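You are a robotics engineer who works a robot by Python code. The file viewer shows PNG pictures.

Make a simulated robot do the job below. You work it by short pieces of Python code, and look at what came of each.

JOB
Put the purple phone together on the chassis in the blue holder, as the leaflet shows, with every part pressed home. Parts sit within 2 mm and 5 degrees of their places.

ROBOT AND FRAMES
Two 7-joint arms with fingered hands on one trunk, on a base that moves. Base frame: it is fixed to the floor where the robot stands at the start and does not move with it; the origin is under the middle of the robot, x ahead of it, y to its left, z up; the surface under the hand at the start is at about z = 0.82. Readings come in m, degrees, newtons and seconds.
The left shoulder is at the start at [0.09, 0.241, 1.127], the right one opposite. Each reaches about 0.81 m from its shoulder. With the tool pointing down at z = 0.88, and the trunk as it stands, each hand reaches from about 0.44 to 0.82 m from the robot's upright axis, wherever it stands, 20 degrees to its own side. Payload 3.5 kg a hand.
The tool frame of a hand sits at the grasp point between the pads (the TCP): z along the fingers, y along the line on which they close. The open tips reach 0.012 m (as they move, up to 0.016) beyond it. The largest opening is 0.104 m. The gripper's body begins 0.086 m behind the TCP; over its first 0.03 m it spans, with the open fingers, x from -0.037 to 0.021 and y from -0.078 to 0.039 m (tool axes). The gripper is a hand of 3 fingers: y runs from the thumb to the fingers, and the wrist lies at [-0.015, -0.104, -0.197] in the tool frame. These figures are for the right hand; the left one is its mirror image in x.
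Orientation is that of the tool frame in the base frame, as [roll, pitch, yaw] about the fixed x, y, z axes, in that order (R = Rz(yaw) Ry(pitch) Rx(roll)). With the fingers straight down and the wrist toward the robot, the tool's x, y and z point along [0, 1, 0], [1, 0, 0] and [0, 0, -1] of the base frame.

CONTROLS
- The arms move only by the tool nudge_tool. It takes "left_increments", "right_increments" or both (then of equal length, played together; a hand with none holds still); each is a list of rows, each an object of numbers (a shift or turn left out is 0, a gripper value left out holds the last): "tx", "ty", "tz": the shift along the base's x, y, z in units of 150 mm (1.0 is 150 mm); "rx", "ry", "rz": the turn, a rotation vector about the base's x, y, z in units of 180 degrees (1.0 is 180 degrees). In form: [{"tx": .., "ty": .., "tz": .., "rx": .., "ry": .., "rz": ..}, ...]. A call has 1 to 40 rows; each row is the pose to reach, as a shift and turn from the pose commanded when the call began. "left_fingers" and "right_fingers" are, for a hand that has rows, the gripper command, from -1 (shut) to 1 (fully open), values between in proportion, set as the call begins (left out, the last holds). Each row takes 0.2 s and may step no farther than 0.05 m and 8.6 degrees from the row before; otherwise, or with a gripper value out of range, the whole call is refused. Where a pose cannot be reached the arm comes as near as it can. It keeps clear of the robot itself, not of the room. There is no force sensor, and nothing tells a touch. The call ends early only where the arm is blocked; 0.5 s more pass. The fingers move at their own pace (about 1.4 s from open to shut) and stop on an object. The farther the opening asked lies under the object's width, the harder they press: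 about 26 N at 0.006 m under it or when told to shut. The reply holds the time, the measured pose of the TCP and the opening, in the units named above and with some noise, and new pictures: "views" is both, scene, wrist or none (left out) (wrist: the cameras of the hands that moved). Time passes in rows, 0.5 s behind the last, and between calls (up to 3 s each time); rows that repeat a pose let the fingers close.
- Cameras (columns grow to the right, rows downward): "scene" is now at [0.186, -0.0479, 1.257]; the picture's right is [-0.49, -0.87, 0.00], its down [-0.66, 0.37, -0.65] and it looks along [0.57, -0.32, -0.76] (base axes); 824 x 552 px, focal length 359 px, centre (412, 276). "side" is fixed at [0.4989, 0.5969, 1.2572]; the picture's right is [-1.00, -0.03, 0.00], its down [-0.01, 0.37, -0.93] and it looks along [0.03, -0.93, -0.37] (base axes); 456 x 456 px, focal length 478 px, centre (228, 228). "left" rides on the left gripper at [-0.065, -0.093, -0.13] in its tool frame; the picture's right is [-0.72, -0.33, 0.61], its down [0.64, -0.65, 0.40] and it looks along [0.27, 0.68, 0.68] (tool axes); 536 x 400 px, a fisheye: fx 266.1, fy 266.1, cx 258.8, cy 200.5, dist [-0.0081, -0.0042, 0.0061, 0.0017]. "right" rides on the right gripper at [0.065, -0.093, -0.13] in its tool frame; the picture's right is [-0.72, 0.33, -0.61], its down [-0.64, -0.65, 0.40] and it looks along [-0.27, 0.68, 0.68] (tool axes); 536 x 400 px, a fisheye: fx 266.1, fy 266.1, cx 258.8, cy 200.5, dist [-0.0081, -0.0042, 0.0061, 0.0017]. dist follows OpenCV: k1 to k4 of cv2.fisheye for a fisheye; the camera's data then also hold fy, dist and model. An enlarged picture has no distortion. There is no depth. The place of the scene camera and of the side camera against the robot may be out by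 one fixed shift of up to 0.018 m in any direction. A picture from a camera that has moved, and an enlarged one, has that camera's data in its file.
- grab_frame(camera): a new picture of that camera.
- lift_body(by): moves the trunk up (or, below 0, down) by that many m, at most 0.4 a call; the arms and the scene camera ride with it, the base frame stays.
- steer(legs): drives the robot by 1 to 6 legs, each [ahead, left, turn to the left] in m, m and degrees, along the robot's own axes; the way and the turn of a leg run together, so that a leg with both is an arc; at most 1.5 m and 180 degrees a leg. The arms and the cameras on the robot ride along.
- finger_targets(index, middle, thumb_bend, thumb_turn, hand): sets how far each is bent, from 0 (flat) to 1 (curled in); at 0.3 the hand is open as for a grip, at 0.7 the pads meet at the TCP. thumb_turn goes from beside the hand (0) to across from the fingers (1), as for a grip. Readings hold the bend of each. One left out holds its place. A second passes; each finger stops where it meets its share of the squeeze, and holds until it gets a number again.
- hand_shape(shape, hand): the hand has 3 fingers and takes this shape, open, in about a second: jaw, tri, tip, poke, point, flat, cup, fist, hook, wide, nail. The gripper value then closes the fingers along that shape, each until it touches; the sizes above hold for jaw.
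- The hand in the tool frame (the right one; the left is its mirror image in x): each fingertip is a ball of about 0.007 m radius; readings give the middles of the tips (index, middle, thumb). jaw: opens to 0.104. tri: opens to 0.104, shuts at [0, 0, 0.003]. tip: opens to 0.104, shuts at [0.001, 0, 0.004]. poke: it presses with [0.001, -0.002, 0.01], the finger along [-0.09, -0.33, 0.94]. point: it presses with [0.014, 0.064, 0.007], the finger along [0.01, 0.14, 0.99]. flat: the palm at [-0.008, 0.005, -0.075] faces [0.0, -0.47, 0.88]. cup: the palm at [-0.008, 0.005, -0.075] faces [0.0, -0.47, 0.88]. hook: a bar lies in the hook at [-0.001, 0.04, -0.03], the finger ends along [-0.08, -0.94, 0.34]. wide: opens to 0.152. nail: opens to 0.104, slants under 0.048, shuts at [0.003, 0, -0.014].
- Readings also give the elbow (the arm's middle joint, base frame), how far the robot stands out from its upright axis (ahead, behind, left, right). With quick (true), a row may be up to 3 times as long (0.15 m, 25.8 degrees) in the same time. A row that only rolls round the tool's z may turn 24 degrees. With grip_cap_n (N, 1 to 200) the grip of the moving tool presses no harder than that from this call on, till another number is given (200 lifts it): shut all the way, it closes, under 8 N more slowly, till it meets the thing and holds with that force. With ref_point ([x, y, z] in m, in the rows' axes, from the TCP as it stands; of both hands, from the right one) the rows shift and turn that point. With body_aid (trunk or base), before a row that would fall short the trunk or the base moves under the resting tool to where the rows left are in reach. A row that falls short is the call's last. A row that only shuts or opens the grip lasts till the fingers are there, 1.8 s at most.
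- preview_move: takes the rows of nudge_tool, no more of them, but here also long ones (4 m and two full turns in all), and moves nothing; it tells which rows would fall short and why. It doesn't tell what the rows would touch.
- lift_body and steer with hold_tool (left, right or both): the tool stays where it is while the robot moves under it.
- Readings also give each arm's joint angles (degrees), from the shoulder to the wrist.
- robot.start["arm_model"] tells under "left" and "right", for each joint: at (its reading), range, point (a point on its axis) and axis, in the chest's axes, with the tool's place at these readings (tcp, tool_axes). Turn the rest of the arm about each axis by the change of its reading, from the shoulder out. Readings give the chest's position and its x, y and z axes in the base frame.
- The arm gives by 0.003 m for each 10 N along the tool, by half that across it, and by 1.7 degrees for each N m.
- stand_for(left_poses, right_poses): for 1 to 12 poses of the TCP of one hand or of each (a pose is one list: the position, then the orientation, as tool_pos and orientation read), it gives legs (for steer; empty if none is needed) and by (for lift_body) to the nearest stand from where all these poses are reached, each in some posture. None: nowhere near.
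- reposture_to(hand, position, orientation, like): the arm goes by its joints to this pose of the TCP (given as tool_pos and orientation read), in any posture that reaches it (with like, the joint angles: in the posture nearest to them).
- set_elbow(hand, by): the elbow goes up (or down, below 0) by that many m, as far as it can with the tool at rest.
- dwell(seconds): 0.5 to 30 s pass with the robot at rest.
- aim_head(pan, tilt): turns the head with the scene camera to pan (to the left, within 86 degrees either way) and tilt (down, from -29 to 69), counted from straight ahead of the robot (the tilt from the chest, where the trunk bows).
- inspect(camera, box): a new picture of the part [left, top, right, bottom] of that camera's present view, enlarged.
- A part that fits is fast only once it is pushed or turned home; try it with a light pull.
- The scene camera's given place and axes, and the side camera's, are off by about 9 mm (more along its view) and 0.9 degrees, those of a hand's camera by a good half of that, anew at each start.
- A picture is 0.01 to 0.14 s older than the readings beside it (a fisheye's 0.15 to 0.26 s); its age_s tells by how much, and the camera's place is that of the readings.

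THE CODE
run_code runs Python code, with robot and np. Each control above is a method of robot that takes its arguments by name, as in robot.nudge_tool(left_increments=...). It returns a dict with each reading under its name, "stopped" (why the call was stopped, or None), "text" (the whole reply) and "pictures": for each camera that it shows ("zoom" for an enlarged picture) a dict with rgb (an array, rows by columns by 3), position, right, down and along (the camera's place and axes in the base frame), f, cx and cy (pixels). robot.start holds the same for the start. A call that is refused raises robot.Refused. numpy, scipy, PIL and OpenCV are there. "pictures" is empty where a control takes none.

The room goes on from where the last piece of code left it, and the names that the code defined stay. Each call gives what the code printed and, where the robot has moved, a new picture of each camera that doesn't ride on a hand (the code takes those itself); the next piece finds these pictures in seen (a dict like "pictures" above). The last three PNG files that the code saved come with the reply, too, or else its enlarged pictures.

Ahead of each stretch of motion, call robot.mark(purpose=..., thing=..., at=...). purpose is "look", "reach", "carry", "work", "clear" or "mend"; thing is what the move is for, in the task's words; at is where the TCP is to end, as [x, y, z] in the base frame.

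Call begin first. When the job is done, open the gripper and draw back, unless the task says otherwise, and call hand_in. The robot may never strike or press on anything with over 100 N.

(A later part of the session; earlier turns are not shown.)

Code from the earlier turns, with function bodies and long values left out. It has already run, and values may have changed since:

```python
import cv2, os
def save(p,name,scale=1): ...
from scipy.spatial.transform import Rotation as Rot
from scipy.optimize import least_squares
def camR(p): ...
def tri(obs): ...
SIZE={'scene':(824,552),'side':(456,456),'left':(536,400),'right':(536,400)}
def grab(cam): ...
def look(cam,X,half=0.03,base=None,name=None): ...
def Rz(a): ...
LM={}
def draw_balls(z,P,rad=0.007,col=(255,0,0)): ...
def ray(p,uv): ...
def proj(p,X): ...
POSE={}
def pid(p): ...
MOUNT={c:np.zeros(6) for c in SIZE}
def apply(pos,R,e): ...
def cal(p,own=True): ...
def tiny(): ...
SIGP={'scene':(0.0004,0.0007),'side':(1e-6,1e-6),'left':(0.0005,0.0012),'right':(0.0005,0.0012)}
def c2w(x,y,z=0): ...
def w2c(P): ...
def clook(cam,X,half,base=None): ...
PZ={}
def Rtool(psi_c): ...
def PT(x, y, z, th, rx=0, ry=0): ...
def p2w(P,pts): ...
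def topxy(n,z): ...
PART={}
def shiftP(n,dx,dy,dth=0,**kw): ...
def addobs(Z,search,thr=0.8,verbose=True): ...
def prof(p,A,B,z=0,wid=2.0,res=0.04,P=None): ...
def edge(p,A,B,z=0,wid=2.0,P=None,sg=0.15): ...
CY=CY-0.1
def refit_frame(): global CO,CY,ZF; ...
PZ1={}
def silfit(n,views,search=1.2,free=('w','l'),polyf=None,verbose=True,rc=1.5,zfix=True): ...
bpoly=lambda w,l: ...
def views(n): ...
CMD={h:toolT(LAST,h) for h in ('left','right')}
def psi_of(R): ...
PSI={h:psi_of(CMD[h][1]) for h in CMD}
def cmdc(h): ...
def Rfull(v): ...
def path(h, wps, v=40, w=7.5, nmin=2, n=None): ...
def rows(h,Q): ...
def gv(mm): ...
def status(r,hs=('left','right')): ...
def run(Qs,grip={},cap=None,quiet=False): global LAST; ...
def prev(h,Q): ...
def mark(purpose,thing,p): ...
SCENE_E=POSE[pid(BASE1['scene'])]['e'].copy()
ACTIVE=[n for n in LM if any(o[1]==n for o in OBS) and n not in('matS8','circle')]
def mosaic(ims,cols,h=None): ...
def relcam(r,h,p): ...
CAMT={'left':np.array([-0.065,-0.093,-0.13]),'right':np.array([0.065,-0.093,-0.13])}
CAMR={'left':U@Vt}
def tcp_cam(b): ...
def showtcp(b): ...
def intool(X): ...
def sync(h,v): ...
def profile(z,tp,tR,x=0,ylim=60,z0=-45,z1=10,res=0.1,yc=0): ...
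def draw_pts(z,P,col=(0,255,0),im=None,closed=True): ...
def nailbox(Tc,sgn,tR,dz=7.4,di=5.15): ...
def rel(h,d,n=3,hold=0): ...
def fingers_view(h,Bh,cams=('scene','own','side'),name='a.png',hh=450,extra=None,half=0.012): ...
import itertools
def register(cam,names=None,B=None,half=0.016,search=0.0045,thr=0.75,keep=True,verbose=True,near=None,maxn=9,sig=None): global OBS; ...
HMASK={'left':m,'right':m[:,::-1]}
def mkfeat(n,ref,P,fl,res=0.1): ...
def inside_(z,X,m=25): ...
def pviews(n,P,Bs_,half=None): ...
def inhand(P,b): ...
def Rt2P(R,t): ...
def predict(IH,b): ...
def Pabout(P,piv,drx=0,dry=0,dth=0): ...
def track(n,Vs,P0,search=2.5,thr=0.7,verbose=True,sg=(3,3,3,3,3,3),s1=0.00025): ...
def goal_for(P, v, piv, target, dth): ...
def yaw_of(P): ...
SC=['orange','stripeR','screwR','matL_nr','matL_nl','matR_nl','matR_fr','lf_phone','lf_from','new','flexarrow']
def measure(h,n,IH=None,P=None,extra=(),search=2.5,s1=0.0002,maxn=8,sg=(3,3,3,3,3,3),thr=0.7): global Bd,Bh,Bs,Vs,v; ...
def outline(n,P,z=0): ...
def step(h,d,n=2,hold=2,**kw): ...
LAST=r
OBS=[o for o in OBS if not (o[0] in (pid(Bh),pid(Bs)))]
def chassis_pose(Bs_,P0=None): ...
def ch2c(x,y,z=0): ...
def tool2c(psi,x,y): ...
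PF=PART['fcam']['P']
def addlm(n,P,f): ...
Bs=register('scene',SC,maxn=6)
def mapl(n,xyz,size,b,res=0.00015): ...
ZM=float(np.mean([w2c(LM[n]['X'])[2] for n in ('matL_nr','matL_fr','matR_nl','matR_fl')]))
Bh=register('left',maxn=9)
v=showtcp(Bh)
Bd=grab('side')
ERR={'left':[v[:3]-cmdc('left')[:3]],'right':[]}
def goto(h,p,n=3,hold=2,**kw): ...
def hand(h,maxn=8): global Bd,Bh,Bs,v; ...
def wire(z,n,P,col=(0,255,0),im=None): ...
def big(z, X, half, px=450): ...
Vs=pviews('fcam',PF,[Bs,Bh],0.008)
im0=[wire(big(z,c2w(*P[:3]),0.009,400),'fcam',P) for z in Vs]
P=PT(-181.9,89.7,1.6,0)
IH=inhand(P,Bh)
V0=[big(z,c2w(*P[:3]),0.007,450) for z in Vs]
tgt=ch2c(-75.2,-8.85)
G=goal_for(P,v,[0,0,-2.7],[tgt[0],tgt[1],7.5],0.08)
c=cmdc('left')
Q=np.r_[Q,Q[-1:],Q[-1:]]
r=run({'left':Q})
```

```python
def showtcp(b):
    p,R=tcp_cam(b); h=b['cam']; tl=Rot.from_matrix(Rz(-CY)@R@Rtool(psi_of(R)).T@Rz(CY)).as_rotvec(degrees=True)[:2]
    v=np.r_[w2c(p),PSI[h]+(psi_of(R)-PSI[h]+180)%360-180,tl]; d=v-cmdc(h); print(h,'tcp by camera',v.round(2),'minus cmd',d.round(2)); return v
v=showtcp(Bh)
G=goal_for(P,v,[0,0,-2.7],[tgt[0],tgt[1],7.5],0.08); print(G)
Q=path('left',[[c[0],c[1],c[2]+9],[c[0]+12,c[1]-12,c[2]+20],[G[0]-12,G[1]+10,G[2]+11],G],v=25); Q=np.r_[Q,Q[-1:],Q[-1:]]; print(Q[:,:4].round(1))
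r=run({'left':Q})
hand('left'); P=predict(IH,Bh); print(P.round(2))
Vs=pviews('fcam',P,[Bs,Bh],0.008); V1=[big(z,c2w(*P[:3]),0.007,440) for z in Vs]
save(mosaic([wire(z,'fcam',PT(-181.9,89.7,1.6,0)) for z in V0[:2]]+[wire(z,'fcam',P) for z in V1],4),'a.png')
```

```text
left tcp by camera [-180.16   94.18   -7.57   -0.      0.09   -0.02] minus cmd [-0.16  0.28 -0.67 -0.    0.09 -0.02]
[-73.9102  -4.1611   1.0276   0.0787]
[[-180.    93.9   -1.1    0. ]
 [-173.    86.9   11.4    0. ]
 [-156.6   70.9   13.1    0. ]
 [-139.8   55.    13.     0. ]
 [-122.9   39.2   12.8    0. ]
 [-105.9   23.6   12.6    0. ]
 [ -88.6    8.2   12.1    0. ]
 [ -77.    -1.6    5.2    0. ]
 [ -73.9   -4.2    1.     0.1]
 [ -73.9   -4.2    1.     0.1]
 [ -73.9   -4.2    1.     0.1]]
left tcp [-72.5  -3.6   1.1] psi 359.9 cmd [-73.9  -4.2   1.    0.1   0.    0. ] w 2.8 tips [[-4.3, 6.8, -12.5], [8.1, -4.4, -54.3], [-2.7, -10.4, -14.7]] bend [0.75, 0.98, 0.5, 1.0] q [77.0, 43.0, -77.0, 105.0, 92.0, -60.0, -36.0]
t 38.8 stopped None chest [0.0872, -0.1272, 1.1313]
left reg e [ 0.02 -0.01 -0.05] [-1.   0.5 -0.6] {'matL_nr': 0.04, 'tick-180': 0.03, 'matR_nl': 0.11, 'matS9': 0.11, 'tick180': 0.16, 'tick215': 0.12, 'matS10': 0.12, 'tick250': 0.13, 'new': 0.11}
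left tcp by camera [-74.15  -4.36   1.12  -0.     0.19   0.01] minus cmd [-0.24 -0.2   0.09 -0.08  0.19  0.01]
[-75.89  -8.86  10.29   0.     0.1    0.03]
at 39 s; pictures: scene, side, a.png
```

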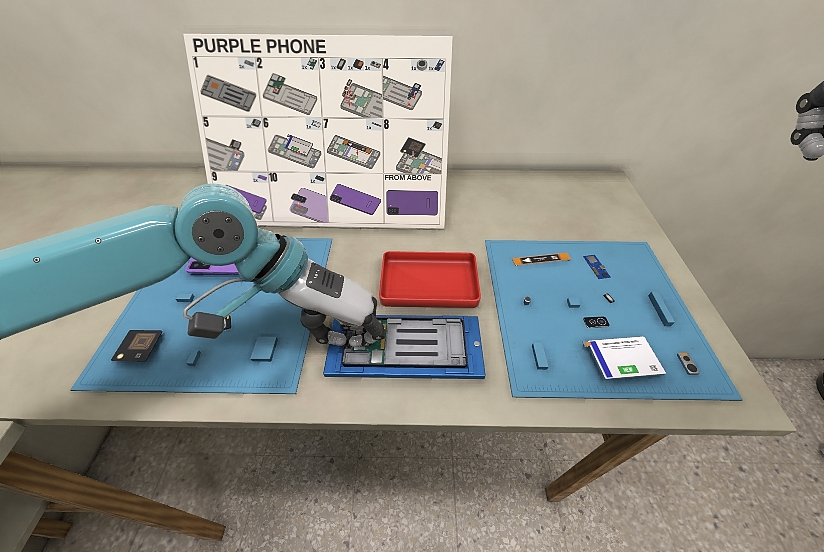

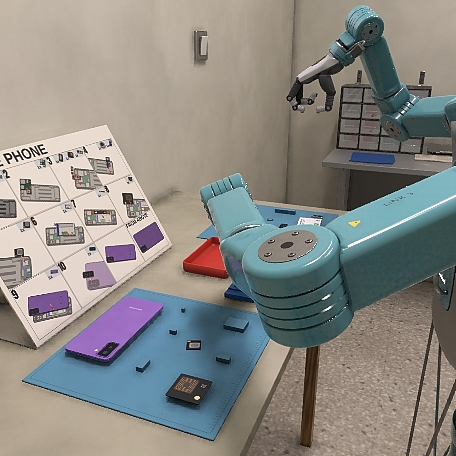

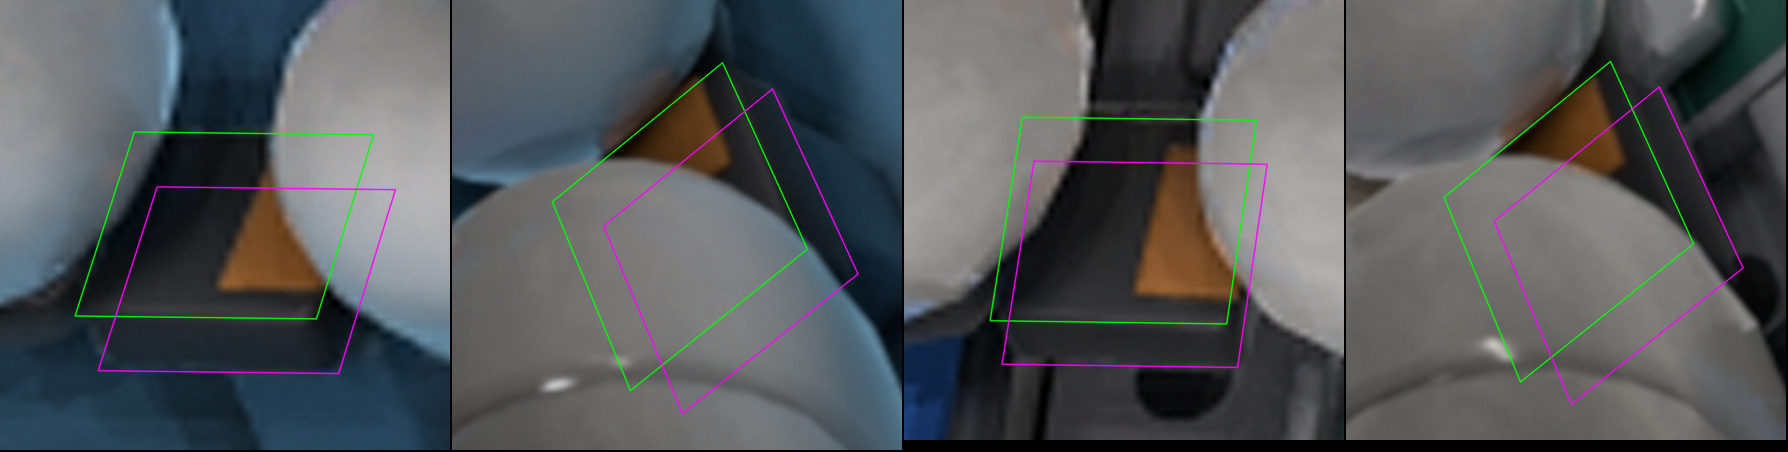

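```python
zr_=big(cal(PZ1['fcam','scene']),c2w(*PF[:3]),0.007,440)
print('orange edges',edge(zr_,(-0.7,0),(1.5,0),0,3,PF)[0],edge(zr_,(2,-3.3),(2,-1.5),0,2,PF)[1],edge(zr_,(2,1.8),(2,3.4),0,2,PF)[1],edge(zr_,(3,0),(4.3,0),0,3,PF)[0])
X,e=tri([(V1[0],(232,294)),(V1[1],(278,163))]); print(w2c(X),np.array(e)*1000)
# board features become part of the chassis model
PBc=PT(-47.98,-0.04,0.85,-0.15)
def attach(n,Pc,sel=lambda f:True):
    for f in PART[n]['F']:
        if sel(f):
            g=dict(f); g['p']=Rz(Pc[3])@f['p']+Pc[:3]; g['of']=n; PART['chassis']['F'].append(g)
attach('board',PBc,lambda f:f['p'][2]==0 and f['size']>=0.003)
PCs=chassis_pose([Bs]); PCh=chassis_pose([Bh]); PC=chassis_pose([Bs,Bh]); print(ch2c(-75.2,-8.85))
tiny()
```

```text
orange edges 0.4590273825710929 -2.351355120918 2.8621164064372318 3.78522192296626
[-75.2418 -11.2772   9.7881] [0.0217 0.0217]
chassis pose [-0.18  0.41 -0.01  0.04 -0.    0.  ] sd [0.02 0.03 0.03 0.02 0.02 0.02] {'scene0': '12/12 0.08', 'scene1': '11/11 0.02'}
chassis pose [-0.19  0.35 -0.02  0.02 -0.    0.01] sd [0.06 0.03 0.03 0.03 0.02 0.02] {'left0': '6/6 0.09', 'left1': '4/4 0.10'}
chassis pose [-0.18  0.4  -0.03  0.04  0.    0.02] sd [0.02 0.02 0.02 0.02 0.02 0.02] {'scene0': '12/12 0.08', 'scene1': '11/11 0.02', 'left2': '6/6 0.09', 'left3': '4/4 0.12'}
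[-75.3732  -8.5045   0.0008]
at 39 s; pictures: t.png
```

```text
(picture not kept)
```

```python
P=PT(-75.57,-8.68,9.79,0); IH=inhand(P,Bh); PART['fcam']['t']=3.0
c=cmdc('left')
r=goto('left',c+[0,0,-2.5,0,0,0],n=2,hold=2,cap=1.5)
hand('left'); P=predict(IH,Bh); print(P.round(2))
Vs=pviews('fcam',P,[Bs,Bh],0.008); V1=[big(z,c2w(*P[:3]),0.007,440) for z in Vs]
def ocorner(z,P,c=(0.33,-2.6),dirs=((1,0),(0,1))):
    a=edge(z,(c[0]-1,c[1]+0.9),(c[0]+1,c[1]+0.9),0,1.0,P)[0]; b=edge(z,(c[0]+1.1,c[1]-0.8),(c[0]+1.1,c[1]+0.8),0,1.2,P)[1]
    return proj(z,p2w(P,[a,b,0]))[0]
X,e=tri([(z,ocorner(z,P)) for z in V1]); print((w2c(X)-[0.33,-2.6,0]).round(2),np.array(e)*1000)
save(mosaic([wire(z,'fcam',P) for z in V1],4),'a.png')
```

```text
left reg e [ 0.06 -0.05  0.02] [0.2 0.5 2.1] {'tick-180': 0.02, 'tick180': 0.2, 'tick215': 0.18}
left tcp by camera [-74.11  -3.88  -4.89  -0.04   0.24   0.04] minus cmd [-0.2   0.28 -3.41 -0.12  0.24  0.04]
[-75.52  -8.2    3.78  -0.04   0.05   0.03]
[-75.88  -8.97   5.12] [0.2299 0.2299]
at 40 s; pictures: scene, side, a.png
```

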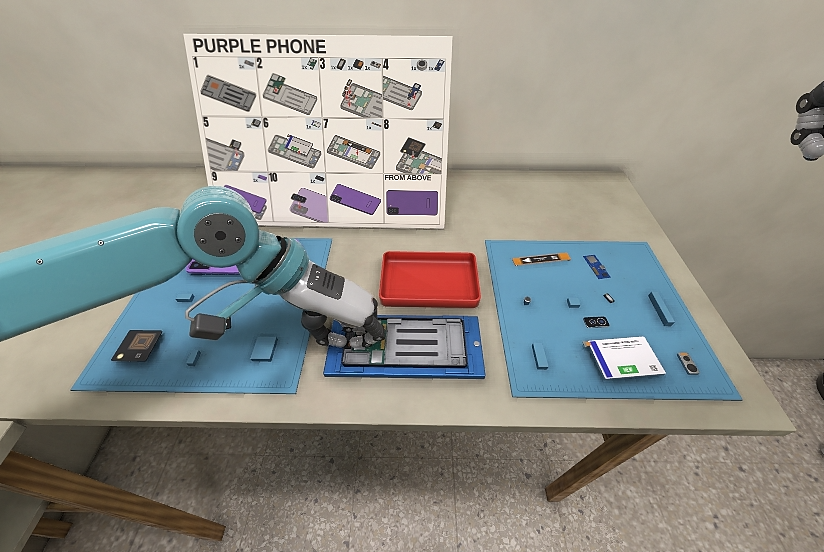

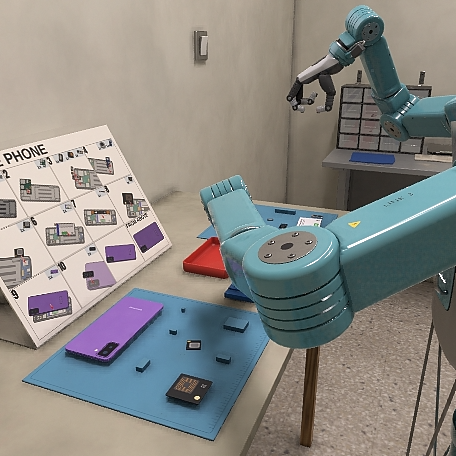

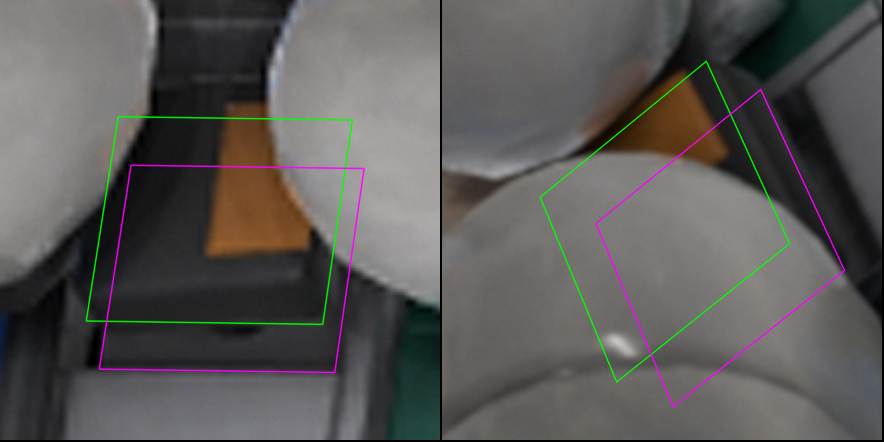

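```python
def chassis_lms():
    global ACTIVE
    ACTIVE=[n for n in ACTIVE if not n.startswith('ch_')]
    for i,f in enumerate(PART['chassis']['F']):
        if not f.get('gone'): addlm('ch_%d'%i,PART['chassis']['P'],f)
def e_from_cmd(b):
    h=b['cam']; k=pid(b); pos0,R0_=apply(POSE[k]['pos'],POSE[k]['R'],MOUNT[h]); mt,mR=apply(CAMT[h],CAMR[h],MOUNT[h])
    pos=CMD[h][0]+pos0*0+ (R0_.T@mR)@mt
    return np.r_[0,0,0,R0_@(pos-pos0)]
def register(cam,names=None,B=None,half=0.012,search=0.003,thr=0.75,keep=True,verbose=True,near=None,maxn=10,prior='mix'):
    global OBS
    b=B or grab(cam); k=pid(b); OBS=[o for o in OBS if o[0]!=k]
    if cam=='scene': POSE[k]['e']=SCENE_E.copy(); POSE[k]['sig']=(0.002,0.002)
    else:
        e=e_from_cmd(b); POSE[k]['e']=e*(0.7 if np.linalg.norm(e)<0.005 and prior=='mix' else 0.0)
    bc=cal(b); cand=[]
    for n in (names or ACTIVE):
        X=LM[n]['X'];u=proj(bc,X)[0];W,H=SIZE[cam];d=X-bc['position'];dist=np.linalg.norm(d)
        if 10<u[0]<W-10 and 10<u[1]<H-10 and d@bc['along']>0.03 and (cam in('scene','side') or np.hypot(u[0]-259,u[1]-200)<265) and abs(d@LM[n]['R'][:,2])/dist>0.25:
            if cam in HMASK and HMASK[cam][int(u[1]),int(u[0])]: continue
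            cand.append((dist,n,d/dist))
    # spread the picks over the view
    order=[];cand.sort(key=lambda c:c[0])
    while cand:
        j=int(np.argmin([c[0]*(1+2.0*sum(np.exp(-(np.linalg.norm(c[2]-o[2])/0.12)**2) for o in order)) for c in cand])); order.append(cand.pop(j))
    ob=[];Z={}
    for _,n,_d in order[:maxn+12]:
        if len(ob)>=maxn: break
        z=next((z for z in Z.values() if inside_(cal(z),LM[n]['X'],z['f']*(LM[n]['size']*0.6+search)/_) ),None)
        if z is None:
            try: z=look(cam,LM[n]['X'],max(half,LM[n]['size']*0.7+search),bc)
            except robot.Refused: continue
            if pid(z)!=k: print('pose changed'); continue
        Z[n,cam]=z; ob+=addobs({(n,cam):z},0.0023 if n.startswith('tick') else search,thr,False)
    sg=POSE[k].get('sig',SIGP[cam]); sp=np.array([sg[1]]*3+[sg[0]]*3)*2; e0=POSE[k]['e'].copy()
    pos0,R0_=apply(POSE[k]['pos'],POSE[k]['R'],MOUNT[cam])
    def resid(e,ob):
        X=np.array([LM[o[1]]['X'] for o in ob]); D=np.array([o[2] for o in ob]); pos,R=apply(pos0,R0_,e); c=(X-pos)@R.T; return c-D*(c*D).sum(1,keepdims=True)
    def solve(ob): return least_squares(lambda e:np.r_[(resid(e,ob)/0.0001).ravel(),(e-e0)/sp],e0,x_scale=0.001)
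    def robust(ob):
        best=None; subs=list(itertools.combinations(range(len(ob)),min(3,len(ob)))); rs=np.random.RandomState(0); rs.shuffle(subs)
        for sub in subs[:60]:
            s=solve([ob[i] for i in sub]); r=np.linalg.norm(resid(s.x,ob),axis=1)*1000; c=np.minimum(r/0.12,3.5)@np.minimum(r/0.12,3.5)+np.sum(((s.x-e0)/sp)**2)
            if best is None or c<best[0]: best=(c,r)
        ob=[o for o,r in zip(ob,best[1]) if r<0.45]
        if len(ob): POSE[k]['e']=solve(ob).x
        return ob
    b['ok']=False
    if len(ob)>=3:
        robust(ob); ob=robust(addobs(Z,0.0012,thr-0.05,False)); res=np.linalg.norm(resid(POSE[k]['e'],ob),axis=1)*1000; b['ok']=len(ob)>=5 or cam=='scene'
        if verbose or not b['ok']: print(cam,'reg n',len(ob),'of',len(Z),'med %.2f max %.2f'%(np.median(res),res.max()),'e',np.degrees(POSE[k]['e'][:3]).round(2),(POSE[k]['e'][3:]*1000).round(1),'' if b['ok'] else 'WEAK')
        if keep and len(ob)>=4: OBS.extend([o for o in ob if not o[1].startswith('ch_')])
    else: print(cam,'NOT registered',[o[1] for o in ob])
    b['Z']=Z
    return b
PC=chassis_pose([Bs]); chassis_lms(); ERR['left'].pop()
hand('left',10); P=predict(IH,Bh); print(P.round(2))
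Vs=pviews('fcam',P,[Bs,Bh],0.008); V1=[big(z,c2w(*P[:3]),0.007,500) for z in Vs]
save(mosaic([wire(z,'fcam',P) for z in V1]+[clook('scene',c2w(*P[:3]),0.025,Bs)],3,500),'a.png')
```

```text
chassis pose [-0.11  0.38 -0.03  0.07 -0.    0.02] sd [0.02 0.03 0.03 0.03 0.02 0.02] {'scene0': '8/8 0.06', 'scene1': '11/11 0.02'}
left reg n 11 of 20 med 0.11 max 0.21 e [ 0.09 -0.08 -0.06] [-1.7 -1.1  0.1] 
left tcp by camera [-73.75  -4.08  -1.76   0.01   0.2   -0.02] minus cmd [ 0.16  0.08 -0.29 -0.07  0.2  -0.02]
[-75.17  -8.4    6.91   0.01   0.01  -0.03]
at 40 s; pictures: a.png
```

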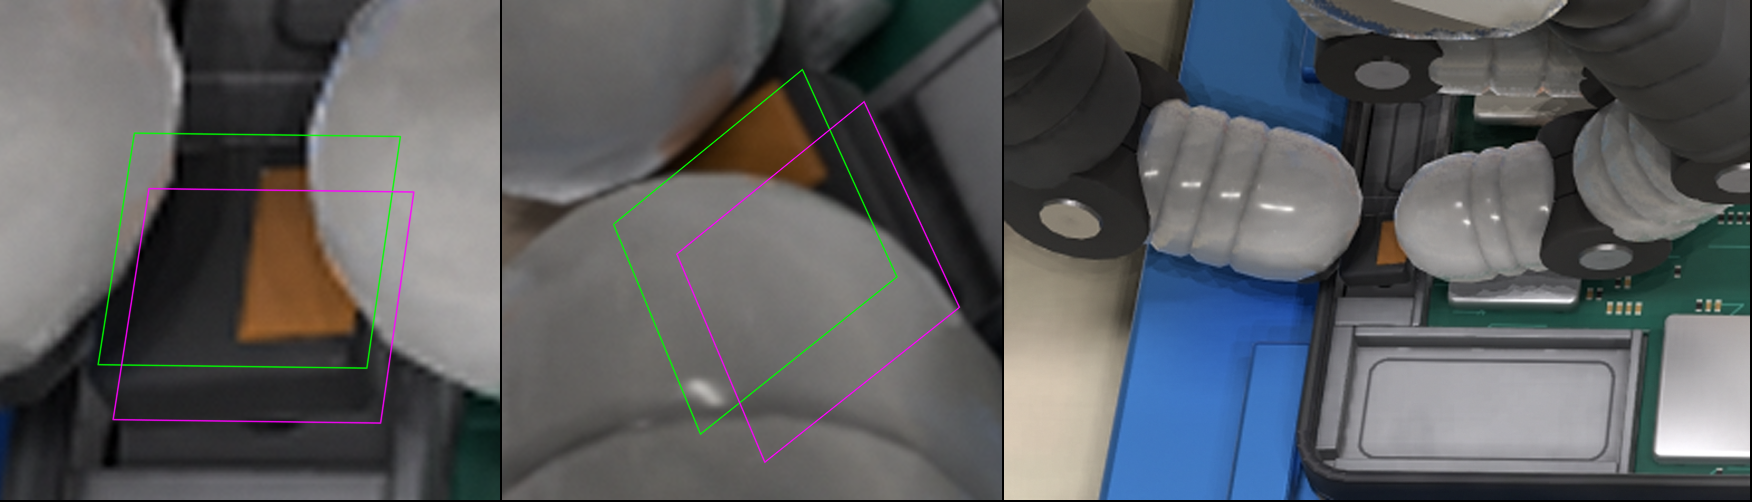

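```python
def fitpts(P0,obs,sg=(3,3,3,10,5,5),verbose=True):
    P0=np.array(P0,float)
    def res(P):
        r=[]
        for z,uv,pt in obs:
            d=ray(z,uv)[0]; c=p2w(P,pt)[0]-z['position']; r.append((c-d*(c@d))*1000)
        return np.array(r)
    s=least_squares(lambda P:np.r_[res(P).ravel()/0.07,(P-P0)/np.array(sg)],P0)
    if verbose: print('fit',s.x.round(2),'sd',np.sqrt(np.diag(np.linalg.inv(s.jac.T@s.jac))).round(2),'res',np.linalg.norm(res(s.x),axis=1).round(2))
    return s.x
P=fitpts(P,[(V1[0],(239,339),(0.33,-2.6,0)),(V1[0],(262,170),(0.33,2.6,0)),(V1[0],(354,329),(3.7,-2.6,0)),(V1[1],(325,177),(0.33,-2.6,0)),(V1[1],(276,79),(3.7,-2.6,0))])
print(w2c(outline('fcam',P,-3)).round(2), ch2c(-75.2,-8.85))
save(mosaic([wire(z,'fcam',P) for z in V1],3,400),'a.png')
```

```text
fit [-75.36  -8.87   7.36  -0.89   3.98  -8.23] sd [0.04 0.05 0.1  0.84 1.77 2.12] res [0.05 0.03 0.15 0.09 0.12]
[[-78.66 -12.31   3.61]
 [-71.24 -12.42   4.68]
 [-71.2   -5.04   5.19]
 [-78.62  -4.92   4.12]] [-75.298   -8.5616  -0.0034]
at 40 s; pictures: a.png
```

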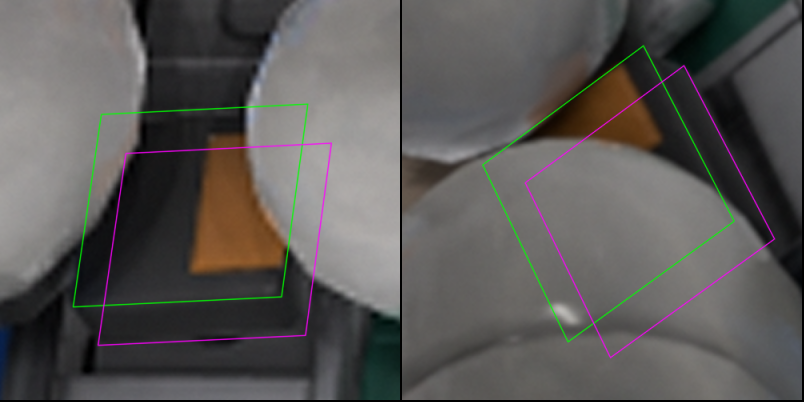

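```python
r=step('left',[0,0,0],n=1,hold=1,grip={'left':11},cap=200); status(r,['left'])
P=measure('left','fcam',P=PT(-75.3,-8.6,3.0,0),search=1.5,sg=(2,2,2,5,8,8),maxn=10)
V1=[big(z,c2w(*P[:3]),0.009,500) for z in pviews('fcam',P,[Bs,Bh],0.01)]
save(mosaic([wire(z,'fcam',P) for z in V1],3,500),'a.png')
```

```text
left tcp [-74.3  -4.4  -3. ] psi 0.0 cmd [-73.9  -4.2  -1.5   0.1   0.    0. ] w 11.2 tips [[-3.1, 12.3, -13.0], [8.6, -4.2, -49.1], [-2.8, -14.6, -15.3]] bend [0.74, 0.94, 0.5, 1.0] q [76.0, 43.0, -77.0, 105.0, 92.0, -60.0, -36.0]
t 41.7 stopped None chest [0.0872, -0.1272, 1.1313]
left reg n 11 of 19 med 0.14 max 0.24 e [ 0.02 -0.08  0.03] [-1.2  0.8  0.3] 
left tcp by camera [-73.68  -4.22  -2.37   0.01   0.11  -0.01] minus cmd [ 0.23 -0.06 -0.9  -0.07  0.11 -0.01]
fcam pose [-75.3   -8.87   2.96   0.09   1.38   0.36] sd [0.04 0.07 0.14 1.37 2.59 5.2 ] {'scene0': '5/5 0.03', 'left1': '2/2 0.12', 'side2': '0/0 0.00'}
at 42 s; pictures: scene, side, a.png
```

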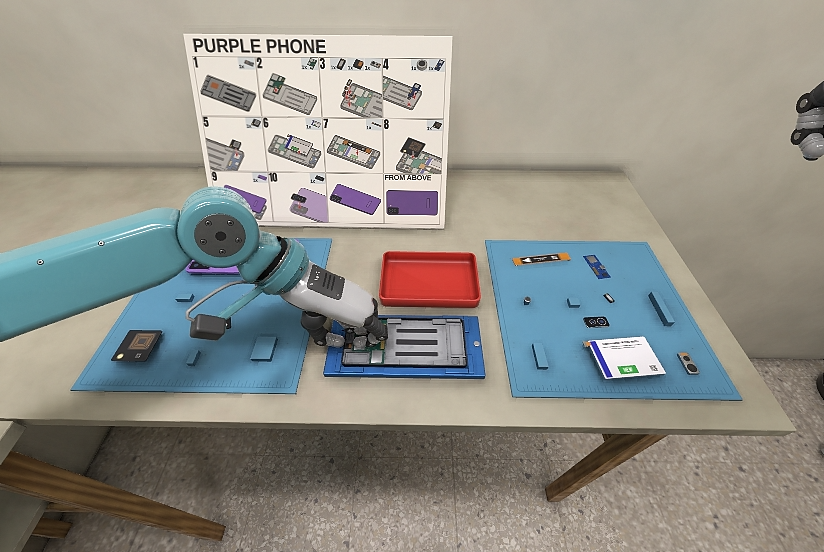

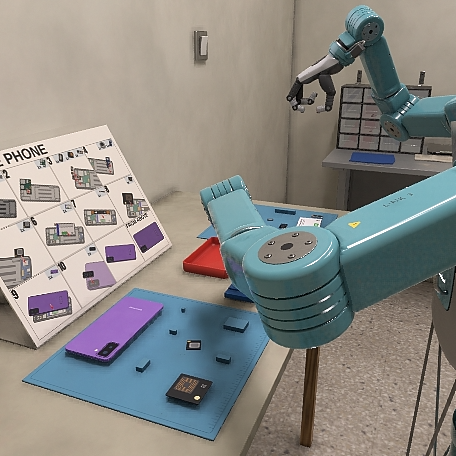

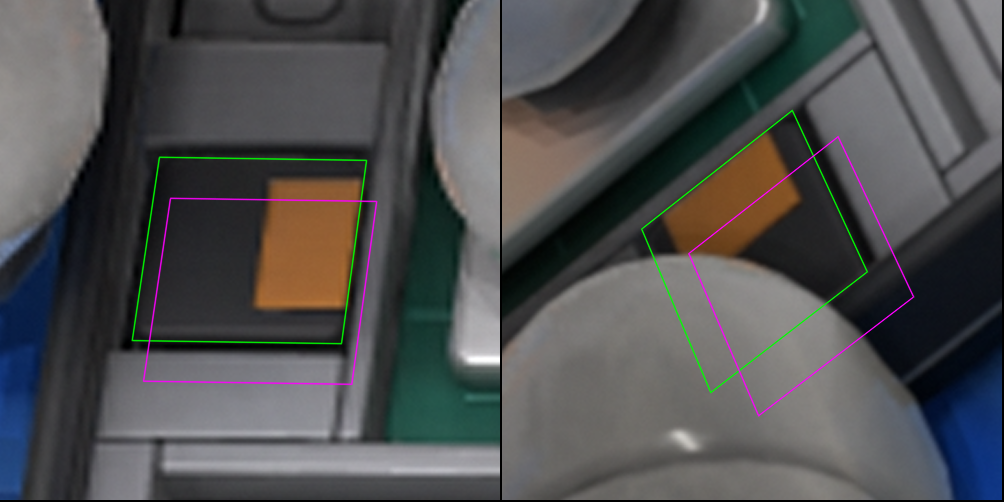

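```python
PE=PART['ear']['P']; print(PE)
psi=90+PE[3]; g=PE[:2]-tool2c(psi,3,-1.5)
Ql=path('left',[[-78,-3,16],[-120,3,45],[-215,10,55,0]],v=30)
Qr=path('right',[[g[0]+3,g[1]-8,40,psi-2],[g[0],g[1],-7,psi]],v=35); Qr=np.r_[Qr,Qr[-1:],Qr[-1:]]
mark('reach','earpiece',[g[0],g[1],-15])
r=run({'left':Ql,'right':Qr},{'right':18,'left':24})
for n in ('lens','flexarrow'): pass
hand('right',10); fingers_view('right',Bh,half=0.015,hh=400)
```

```text
[307.031   85.7592  -6.4027  20.783    0.       0.    ]
left tcp [-214.4   10.4   52.8] psi 0.0 cmd [-215.   10.   55.    0.    0.    0.] w 23.1 tips [[-2.1, 18.8, -12.9], [9.1, -4.8, -47.5], [-2.1, -20.1, -14.9]] bend [0.71, 0.93, 0.5, 1.0] q [79.0, 60.0, -69.0, 101.0, 109.0, -71.0, -56.0]
right tcp [309.8  86.7  -9.9] psi 110.6 cmd [309.3  88.2  -7.  110.8   0.    0. ] w 18.2 tips [[3.4, 16.5, -12.3], [-9.4, -3.5, -47.4], [2.3, -16.9, -14.5]] bend [0.72, 0.93, 0.5, 1.0] q [43.0, 54.0, -34.0, 107.0, 53.0, -66.0, 16.0]
t 44.2 stopped None chest [0.0872, -0.1272, 1.1312]
right reg n 6 of 6 med 0.04 max 0.09 e [-0.03  0.07 -0.07] [ 1.4 -0.7 -0.8] 
right tcp by camera [308.52  87.56  -6.95 110.64   0.08  -0.1 ] minus cmd [-0.79 -0.66  0.05 -0.14  0.08 -0.1 ]
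index [299.5 101.8   5.4] thumb [312.3  70.9   7.5]
at 44 s; pictures: scene, side, a.png
```

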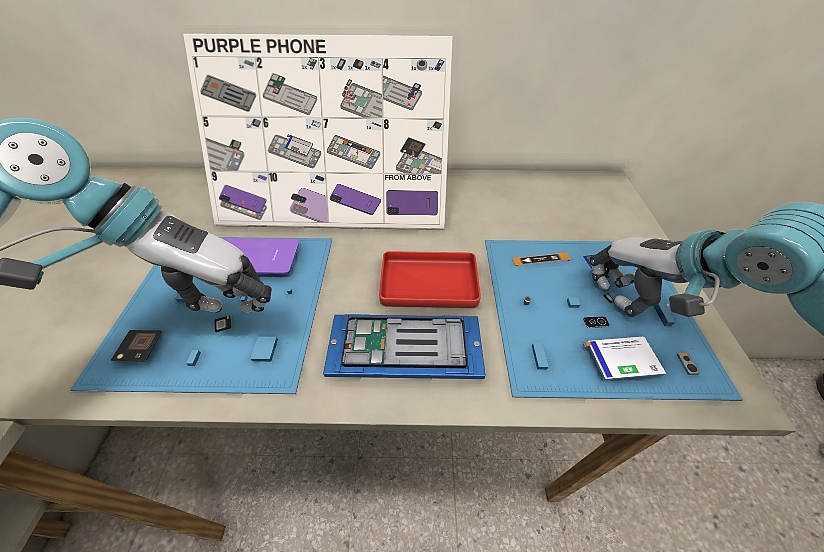

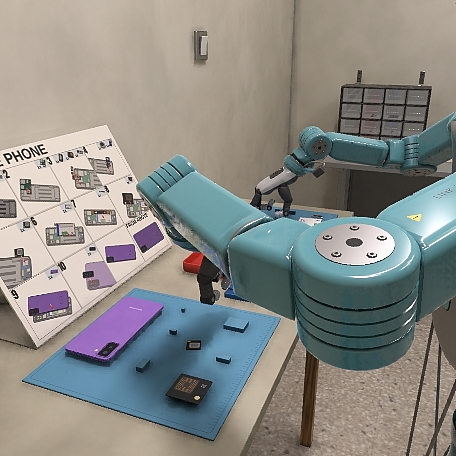

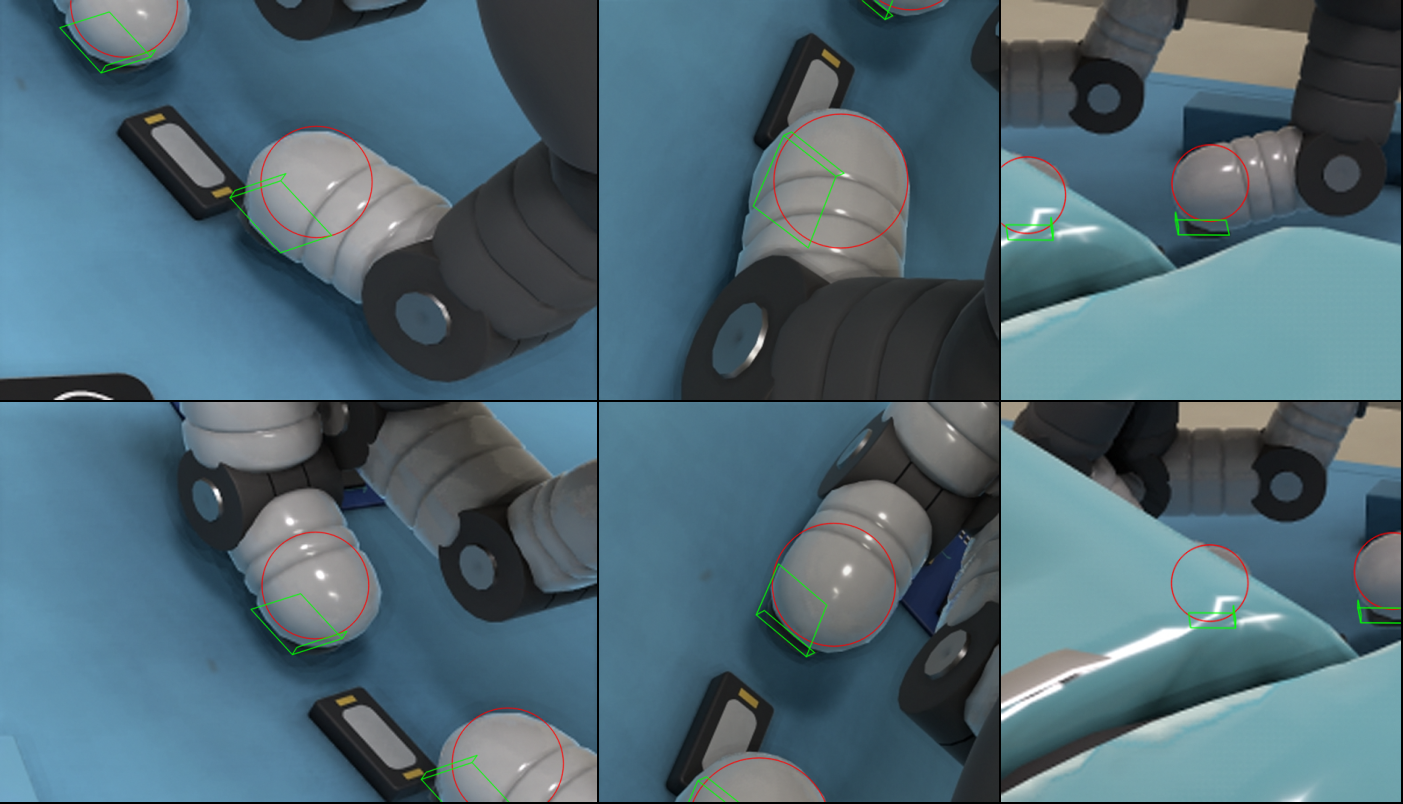

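```python
def allviews(n): return [cal(v_) for k,v_ in list(PZ.items())+list(PZ1.items()) if k[0]==n and k[1]!='side']
def refine(n,fl,ref,vs,res=0.08):
    P=PART[n]['P']
    for i in range(2):
        mkfeat(n,ref,P,fl,res); P2,ob=track(n,vs,P,search=1.2,sg=(2,2,2,0.05,0.05,0.05),verbose=i==1,thr=0.75); P[:3]=P2[:3]
    mkfeat(n,ref,P,fl,res); return P
ref=cal(PZ1['ear','right']); fl=[(0,6.0,0,3.4),(0,-6.0,0,3.4),(0,3.8,0,5.5),(0,-3.8,0,5.5),(0,6.6,0,2.2),(0,-6.6,0,2.2)]
PE=refine('ear',fl,ref,allviews('ear'))
ex=[edge(ref,(a-1,y),(a+1,y),0,2,PE)[0] for y in (-2.5,2.5) for a in (-2.3,2.3)]; ey=[edge(ref,(0,a-.6),(0,a+.6),0,1.2,PE)[1] for a in (-5.3,5.3)]; print(ex,ey)
shiftP('ear',np.mean(ex),np.mean(ey),0,t=PE[2]-ZM); mkfeat('ear',ref,PE,fl,0.08); silfit('ear',allviews('ear'),search=0.6,rc=1); print(PE,PART['ear']['t'])
c=cmdc('right')
mark('reach','earpiece',c+[0,0,-6.9,0,0,0])
r=goto('right',c+[0,0,-6.9,0.14,0,0],n=3,hold=1)
hand('right',10)
tiny()
```

```text
ear pose [306.99  85.73  -6.18  20.78  -0.    -0.  ] sd [0.03 0.03 0.05 0.05 0.05 0.05] {'scene0': '6/6 0.05', 'right1': '6/6 0.03', 'scene2': '6/6 0.04', 'left3': '6/6 0.05', 'right4': '6/6 0.05'}
[np.float64(-2.1751325369992704), np.float64(2.390208561286435), np.float64(-2.1799887473061563), np.float64(2.3862505556836906)] [np.float64(-5.292743699463877), np.float64(5.226441652834345)]
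ear [307.    85.72  -6.18  20.79   0.     0.  ] w l t [ 7.44 15.72  2.96] res med 0.019 50
[306.9951  85.7201  -6.1789  20.7915   0.       0.    ] 2.9619832554048657
right reg n 6 of 6 med 0.04 max 0.08 e [-0.04  0.02  0.  ] [ 0.8 -0.9 -0.9] 
right tcp by camera [309.7   88.22 -12.75 110.63  -0.01  -0.12] minus cmd [ 0.4  -0.    1.15 -0.3  -0.01 -0.12]
at 45 s; pictures: scene, side, t.png
```

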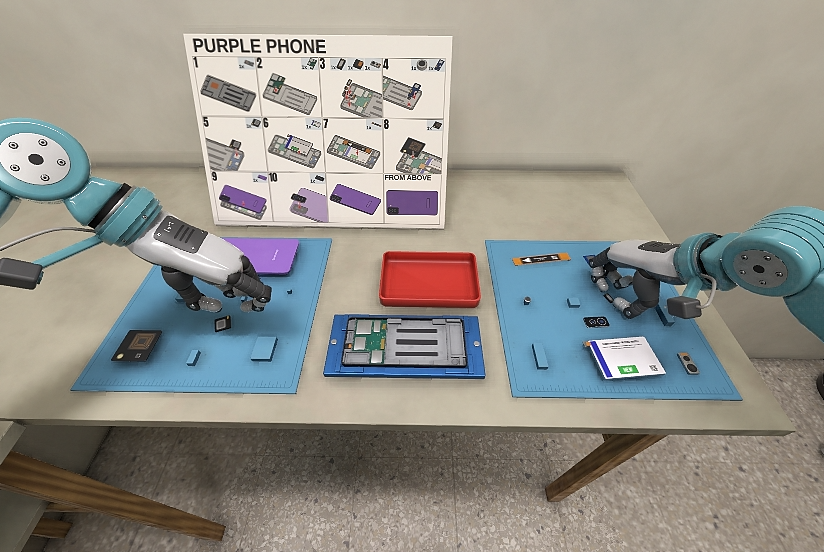

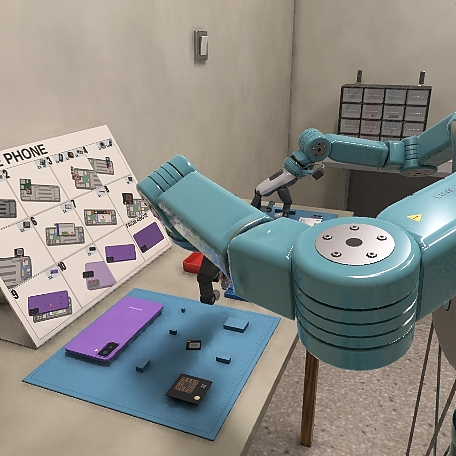

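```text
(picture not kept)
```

```python
r=step('right',[0,0,-0.5],n=1,hold=1)
hand('right',10)
if v[2]<-13.2:
    r=step('right',[0,0,0],n=1,hold=3,grip={'right':0},cap=4); status(r,['right'])
    P=measure('right','ear',P=PE,search=3,sg=(2,2,1,5,3,3))
    V1=[big(z,c2w(*P[:3]),0.013,500) for z in Vs]
    save(mosaic([wire(z,'ear',P) for z in V1],3,500),'a.png')
```

```text
right reg n 6 of 6 med 0.04 max 0.09 e [-0.04  0.04  0.  ] [ 0.3 -0.8 -0.3] 
right tcp by camera [309.38  88.3  -13.31 110.63  -0.    -0.11] minus cmd [ 0.07  0.08  1.09 -0.29 -0.   -0.11]
right tcp [309.3  87.9 -14.9] psi 110.6 cmd [309.3  88.2 -14.4 110.9   0.    0. ] w 9.3 tips [[2.8, 12.0, -13.5], [-8.8, -3.6, -54.3], [2.6, -14.3, -14.9]] bend [0.74, 0.97, 0.5, 1.0] q [43.0, 54.0, -34.0, 107.0, 52.0, -65.0, 15.0]
t 47.1 stopped None chest [0.0872, -0.1272, 1.1312]
right reg n 6 of 6 med 0.04 max 0.08 e [-0.03  0.03  0.  ] [ 0.3 -0.9 -0.5] 
right tcp by camera [309.24  88.27 -13.08 110.64   0.01  -0.11] minus cmd [-0.07  0.05  1.32 -0.28  0.01 -0.11]
ear pose [304.22  84.16  -6.11  24.58  -1.14   0.03] sd [0.13 0.14 0.19 1.16 1.13 3.  ] {'scene0': '4/4 0.04', 'right1': '3/3 0.06', 'side2': '0/0 0.00'}
at 47 s; pictures: scene, side, a.png
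```

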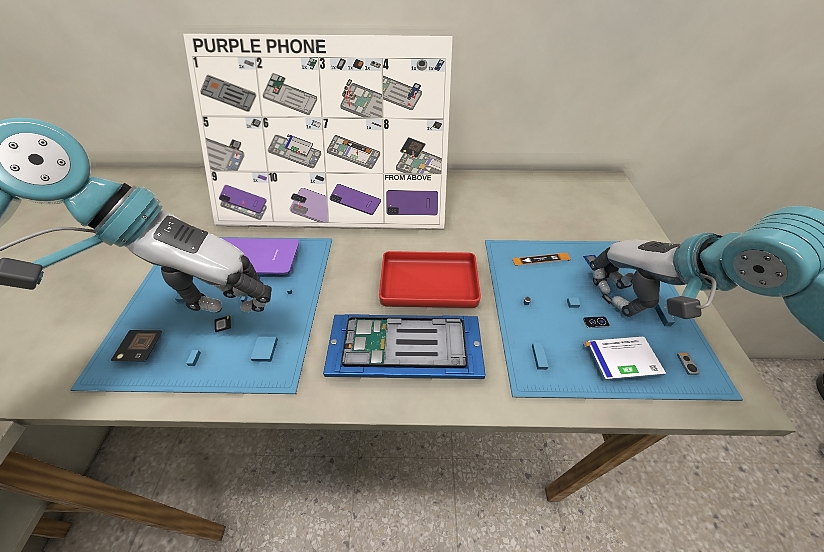

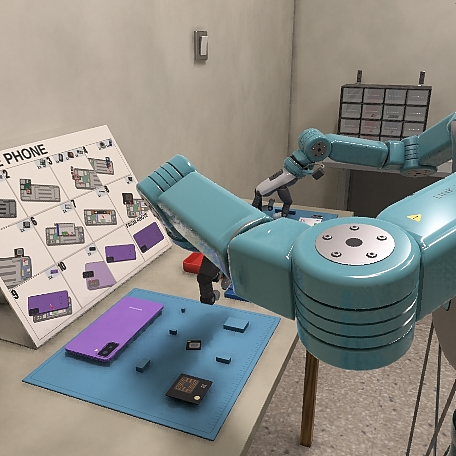

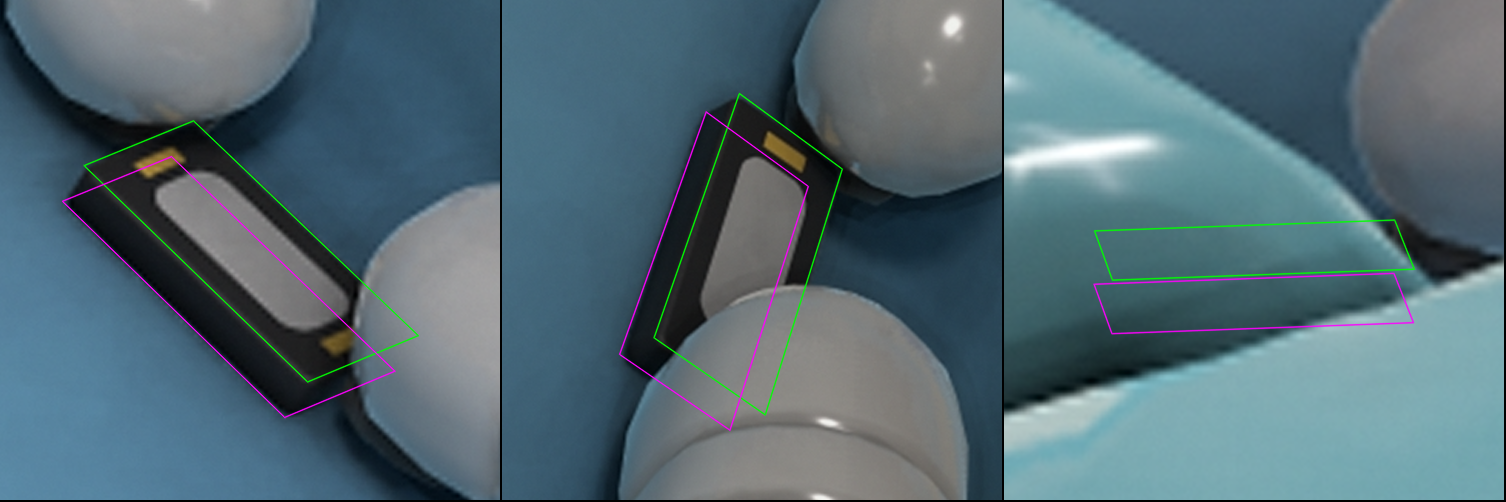

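```python
def gam(z,g=0.55):
    q=dict(z); q['rgb']=(255*(z['rgb']/255.)**g).astype(np.uint8); return q
tp,tR=tcp_cam(Bh); T=tp+np.array(LAST['right_fingertips'])@tR.T
print('part in tool',((c2w(*P[:3])-tp)@tR*1000).round(1))
X=c2w(*P[:3]); V1=[gam(big(clook(b['cam'],X,0.016,b),X,0.018,600)) for b in (Bs,Bh,Bd)]
save(mosaic([draw_balls(z,T[[0,2]]) for z in V1],3),'a.png')
```

```text
part in tool [ 6.1 -2.1 -7. ]
at 47 s; pictures: a.png
```

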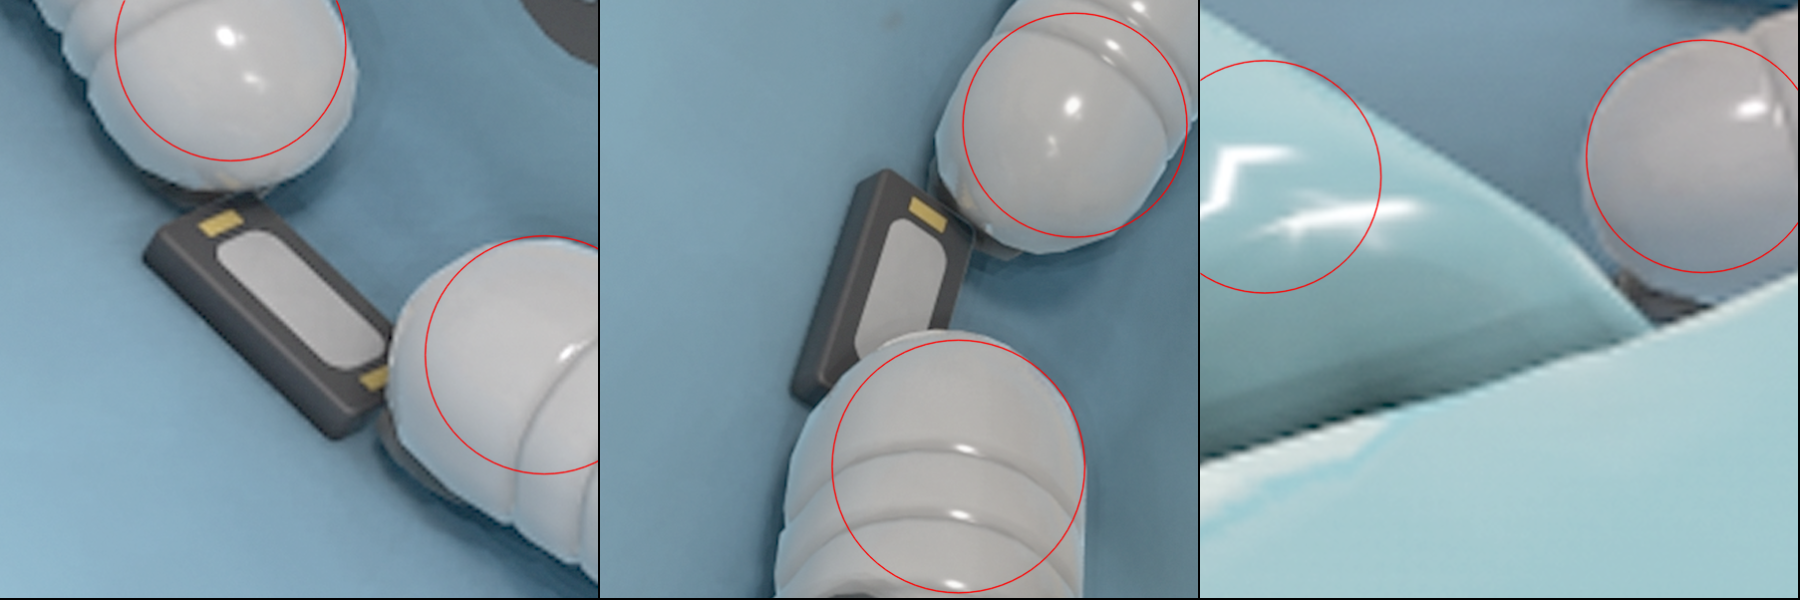

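```python
IH=inhand(P,Bh)
mark('carry','earpiece',[-70,10,0])
r=run({'right':rel('right',[0,0,14],n=3,hold=1)})
P=measure('right','ear',IH,search=2,sg=(2,2,1,5,5,10))
X=c2w(*P[:3]); V1=[gam(big(clook(b['cam'],X,0.014,b),X,0.014,500)) for b in (Bs,Bh,Bd)]
save(mosaic([wire(z,'ear',P) for z in V1],3),'a.png')
```

```text
right tcp [309.8  88.5  -3.7] psi 110.6 cmd [309.3  88.2  -0.4 110.9   0.    0. ] w 9.3 tips [[2.8, 12.0, -13.5], [-9.6, -3.7, -55.9], [2.6, -14.3, -14.9]] bend [0.74, 0.98, 0.5, 1.0] q [44.0, 54.0, -34.0, 107.0, 53.0, -66.0, 15.0]
t 48.3 stopped None chest [0.0872, -0.1272, 1.1312]
right reg n 6 of 7 med 0.04 max 0.06 e [-0.    0.04 -0.08] [ 0.5 -0.2 -0.8] 
right tcp by camera [309.69  89.    -0.16 110.66   0.01  -0.11] minus cmd [ 0.39  0.77  0.24 -0.27  0.01 -0.11]
predicted [304.67  84.89   6.8   24.6   -1.14   0.03]
ear pose [304.68  84.77   6.49  24.85   0.41   0.01] sd [ 0.09  0.07  0.07  1.05  0.75 10.  ] {'scene0': '4/4 0.08', 'right1': '3/3 0.08', 'side2': '5/5 0.10'}
at 48 s; pictures: scene, side, a.png
```

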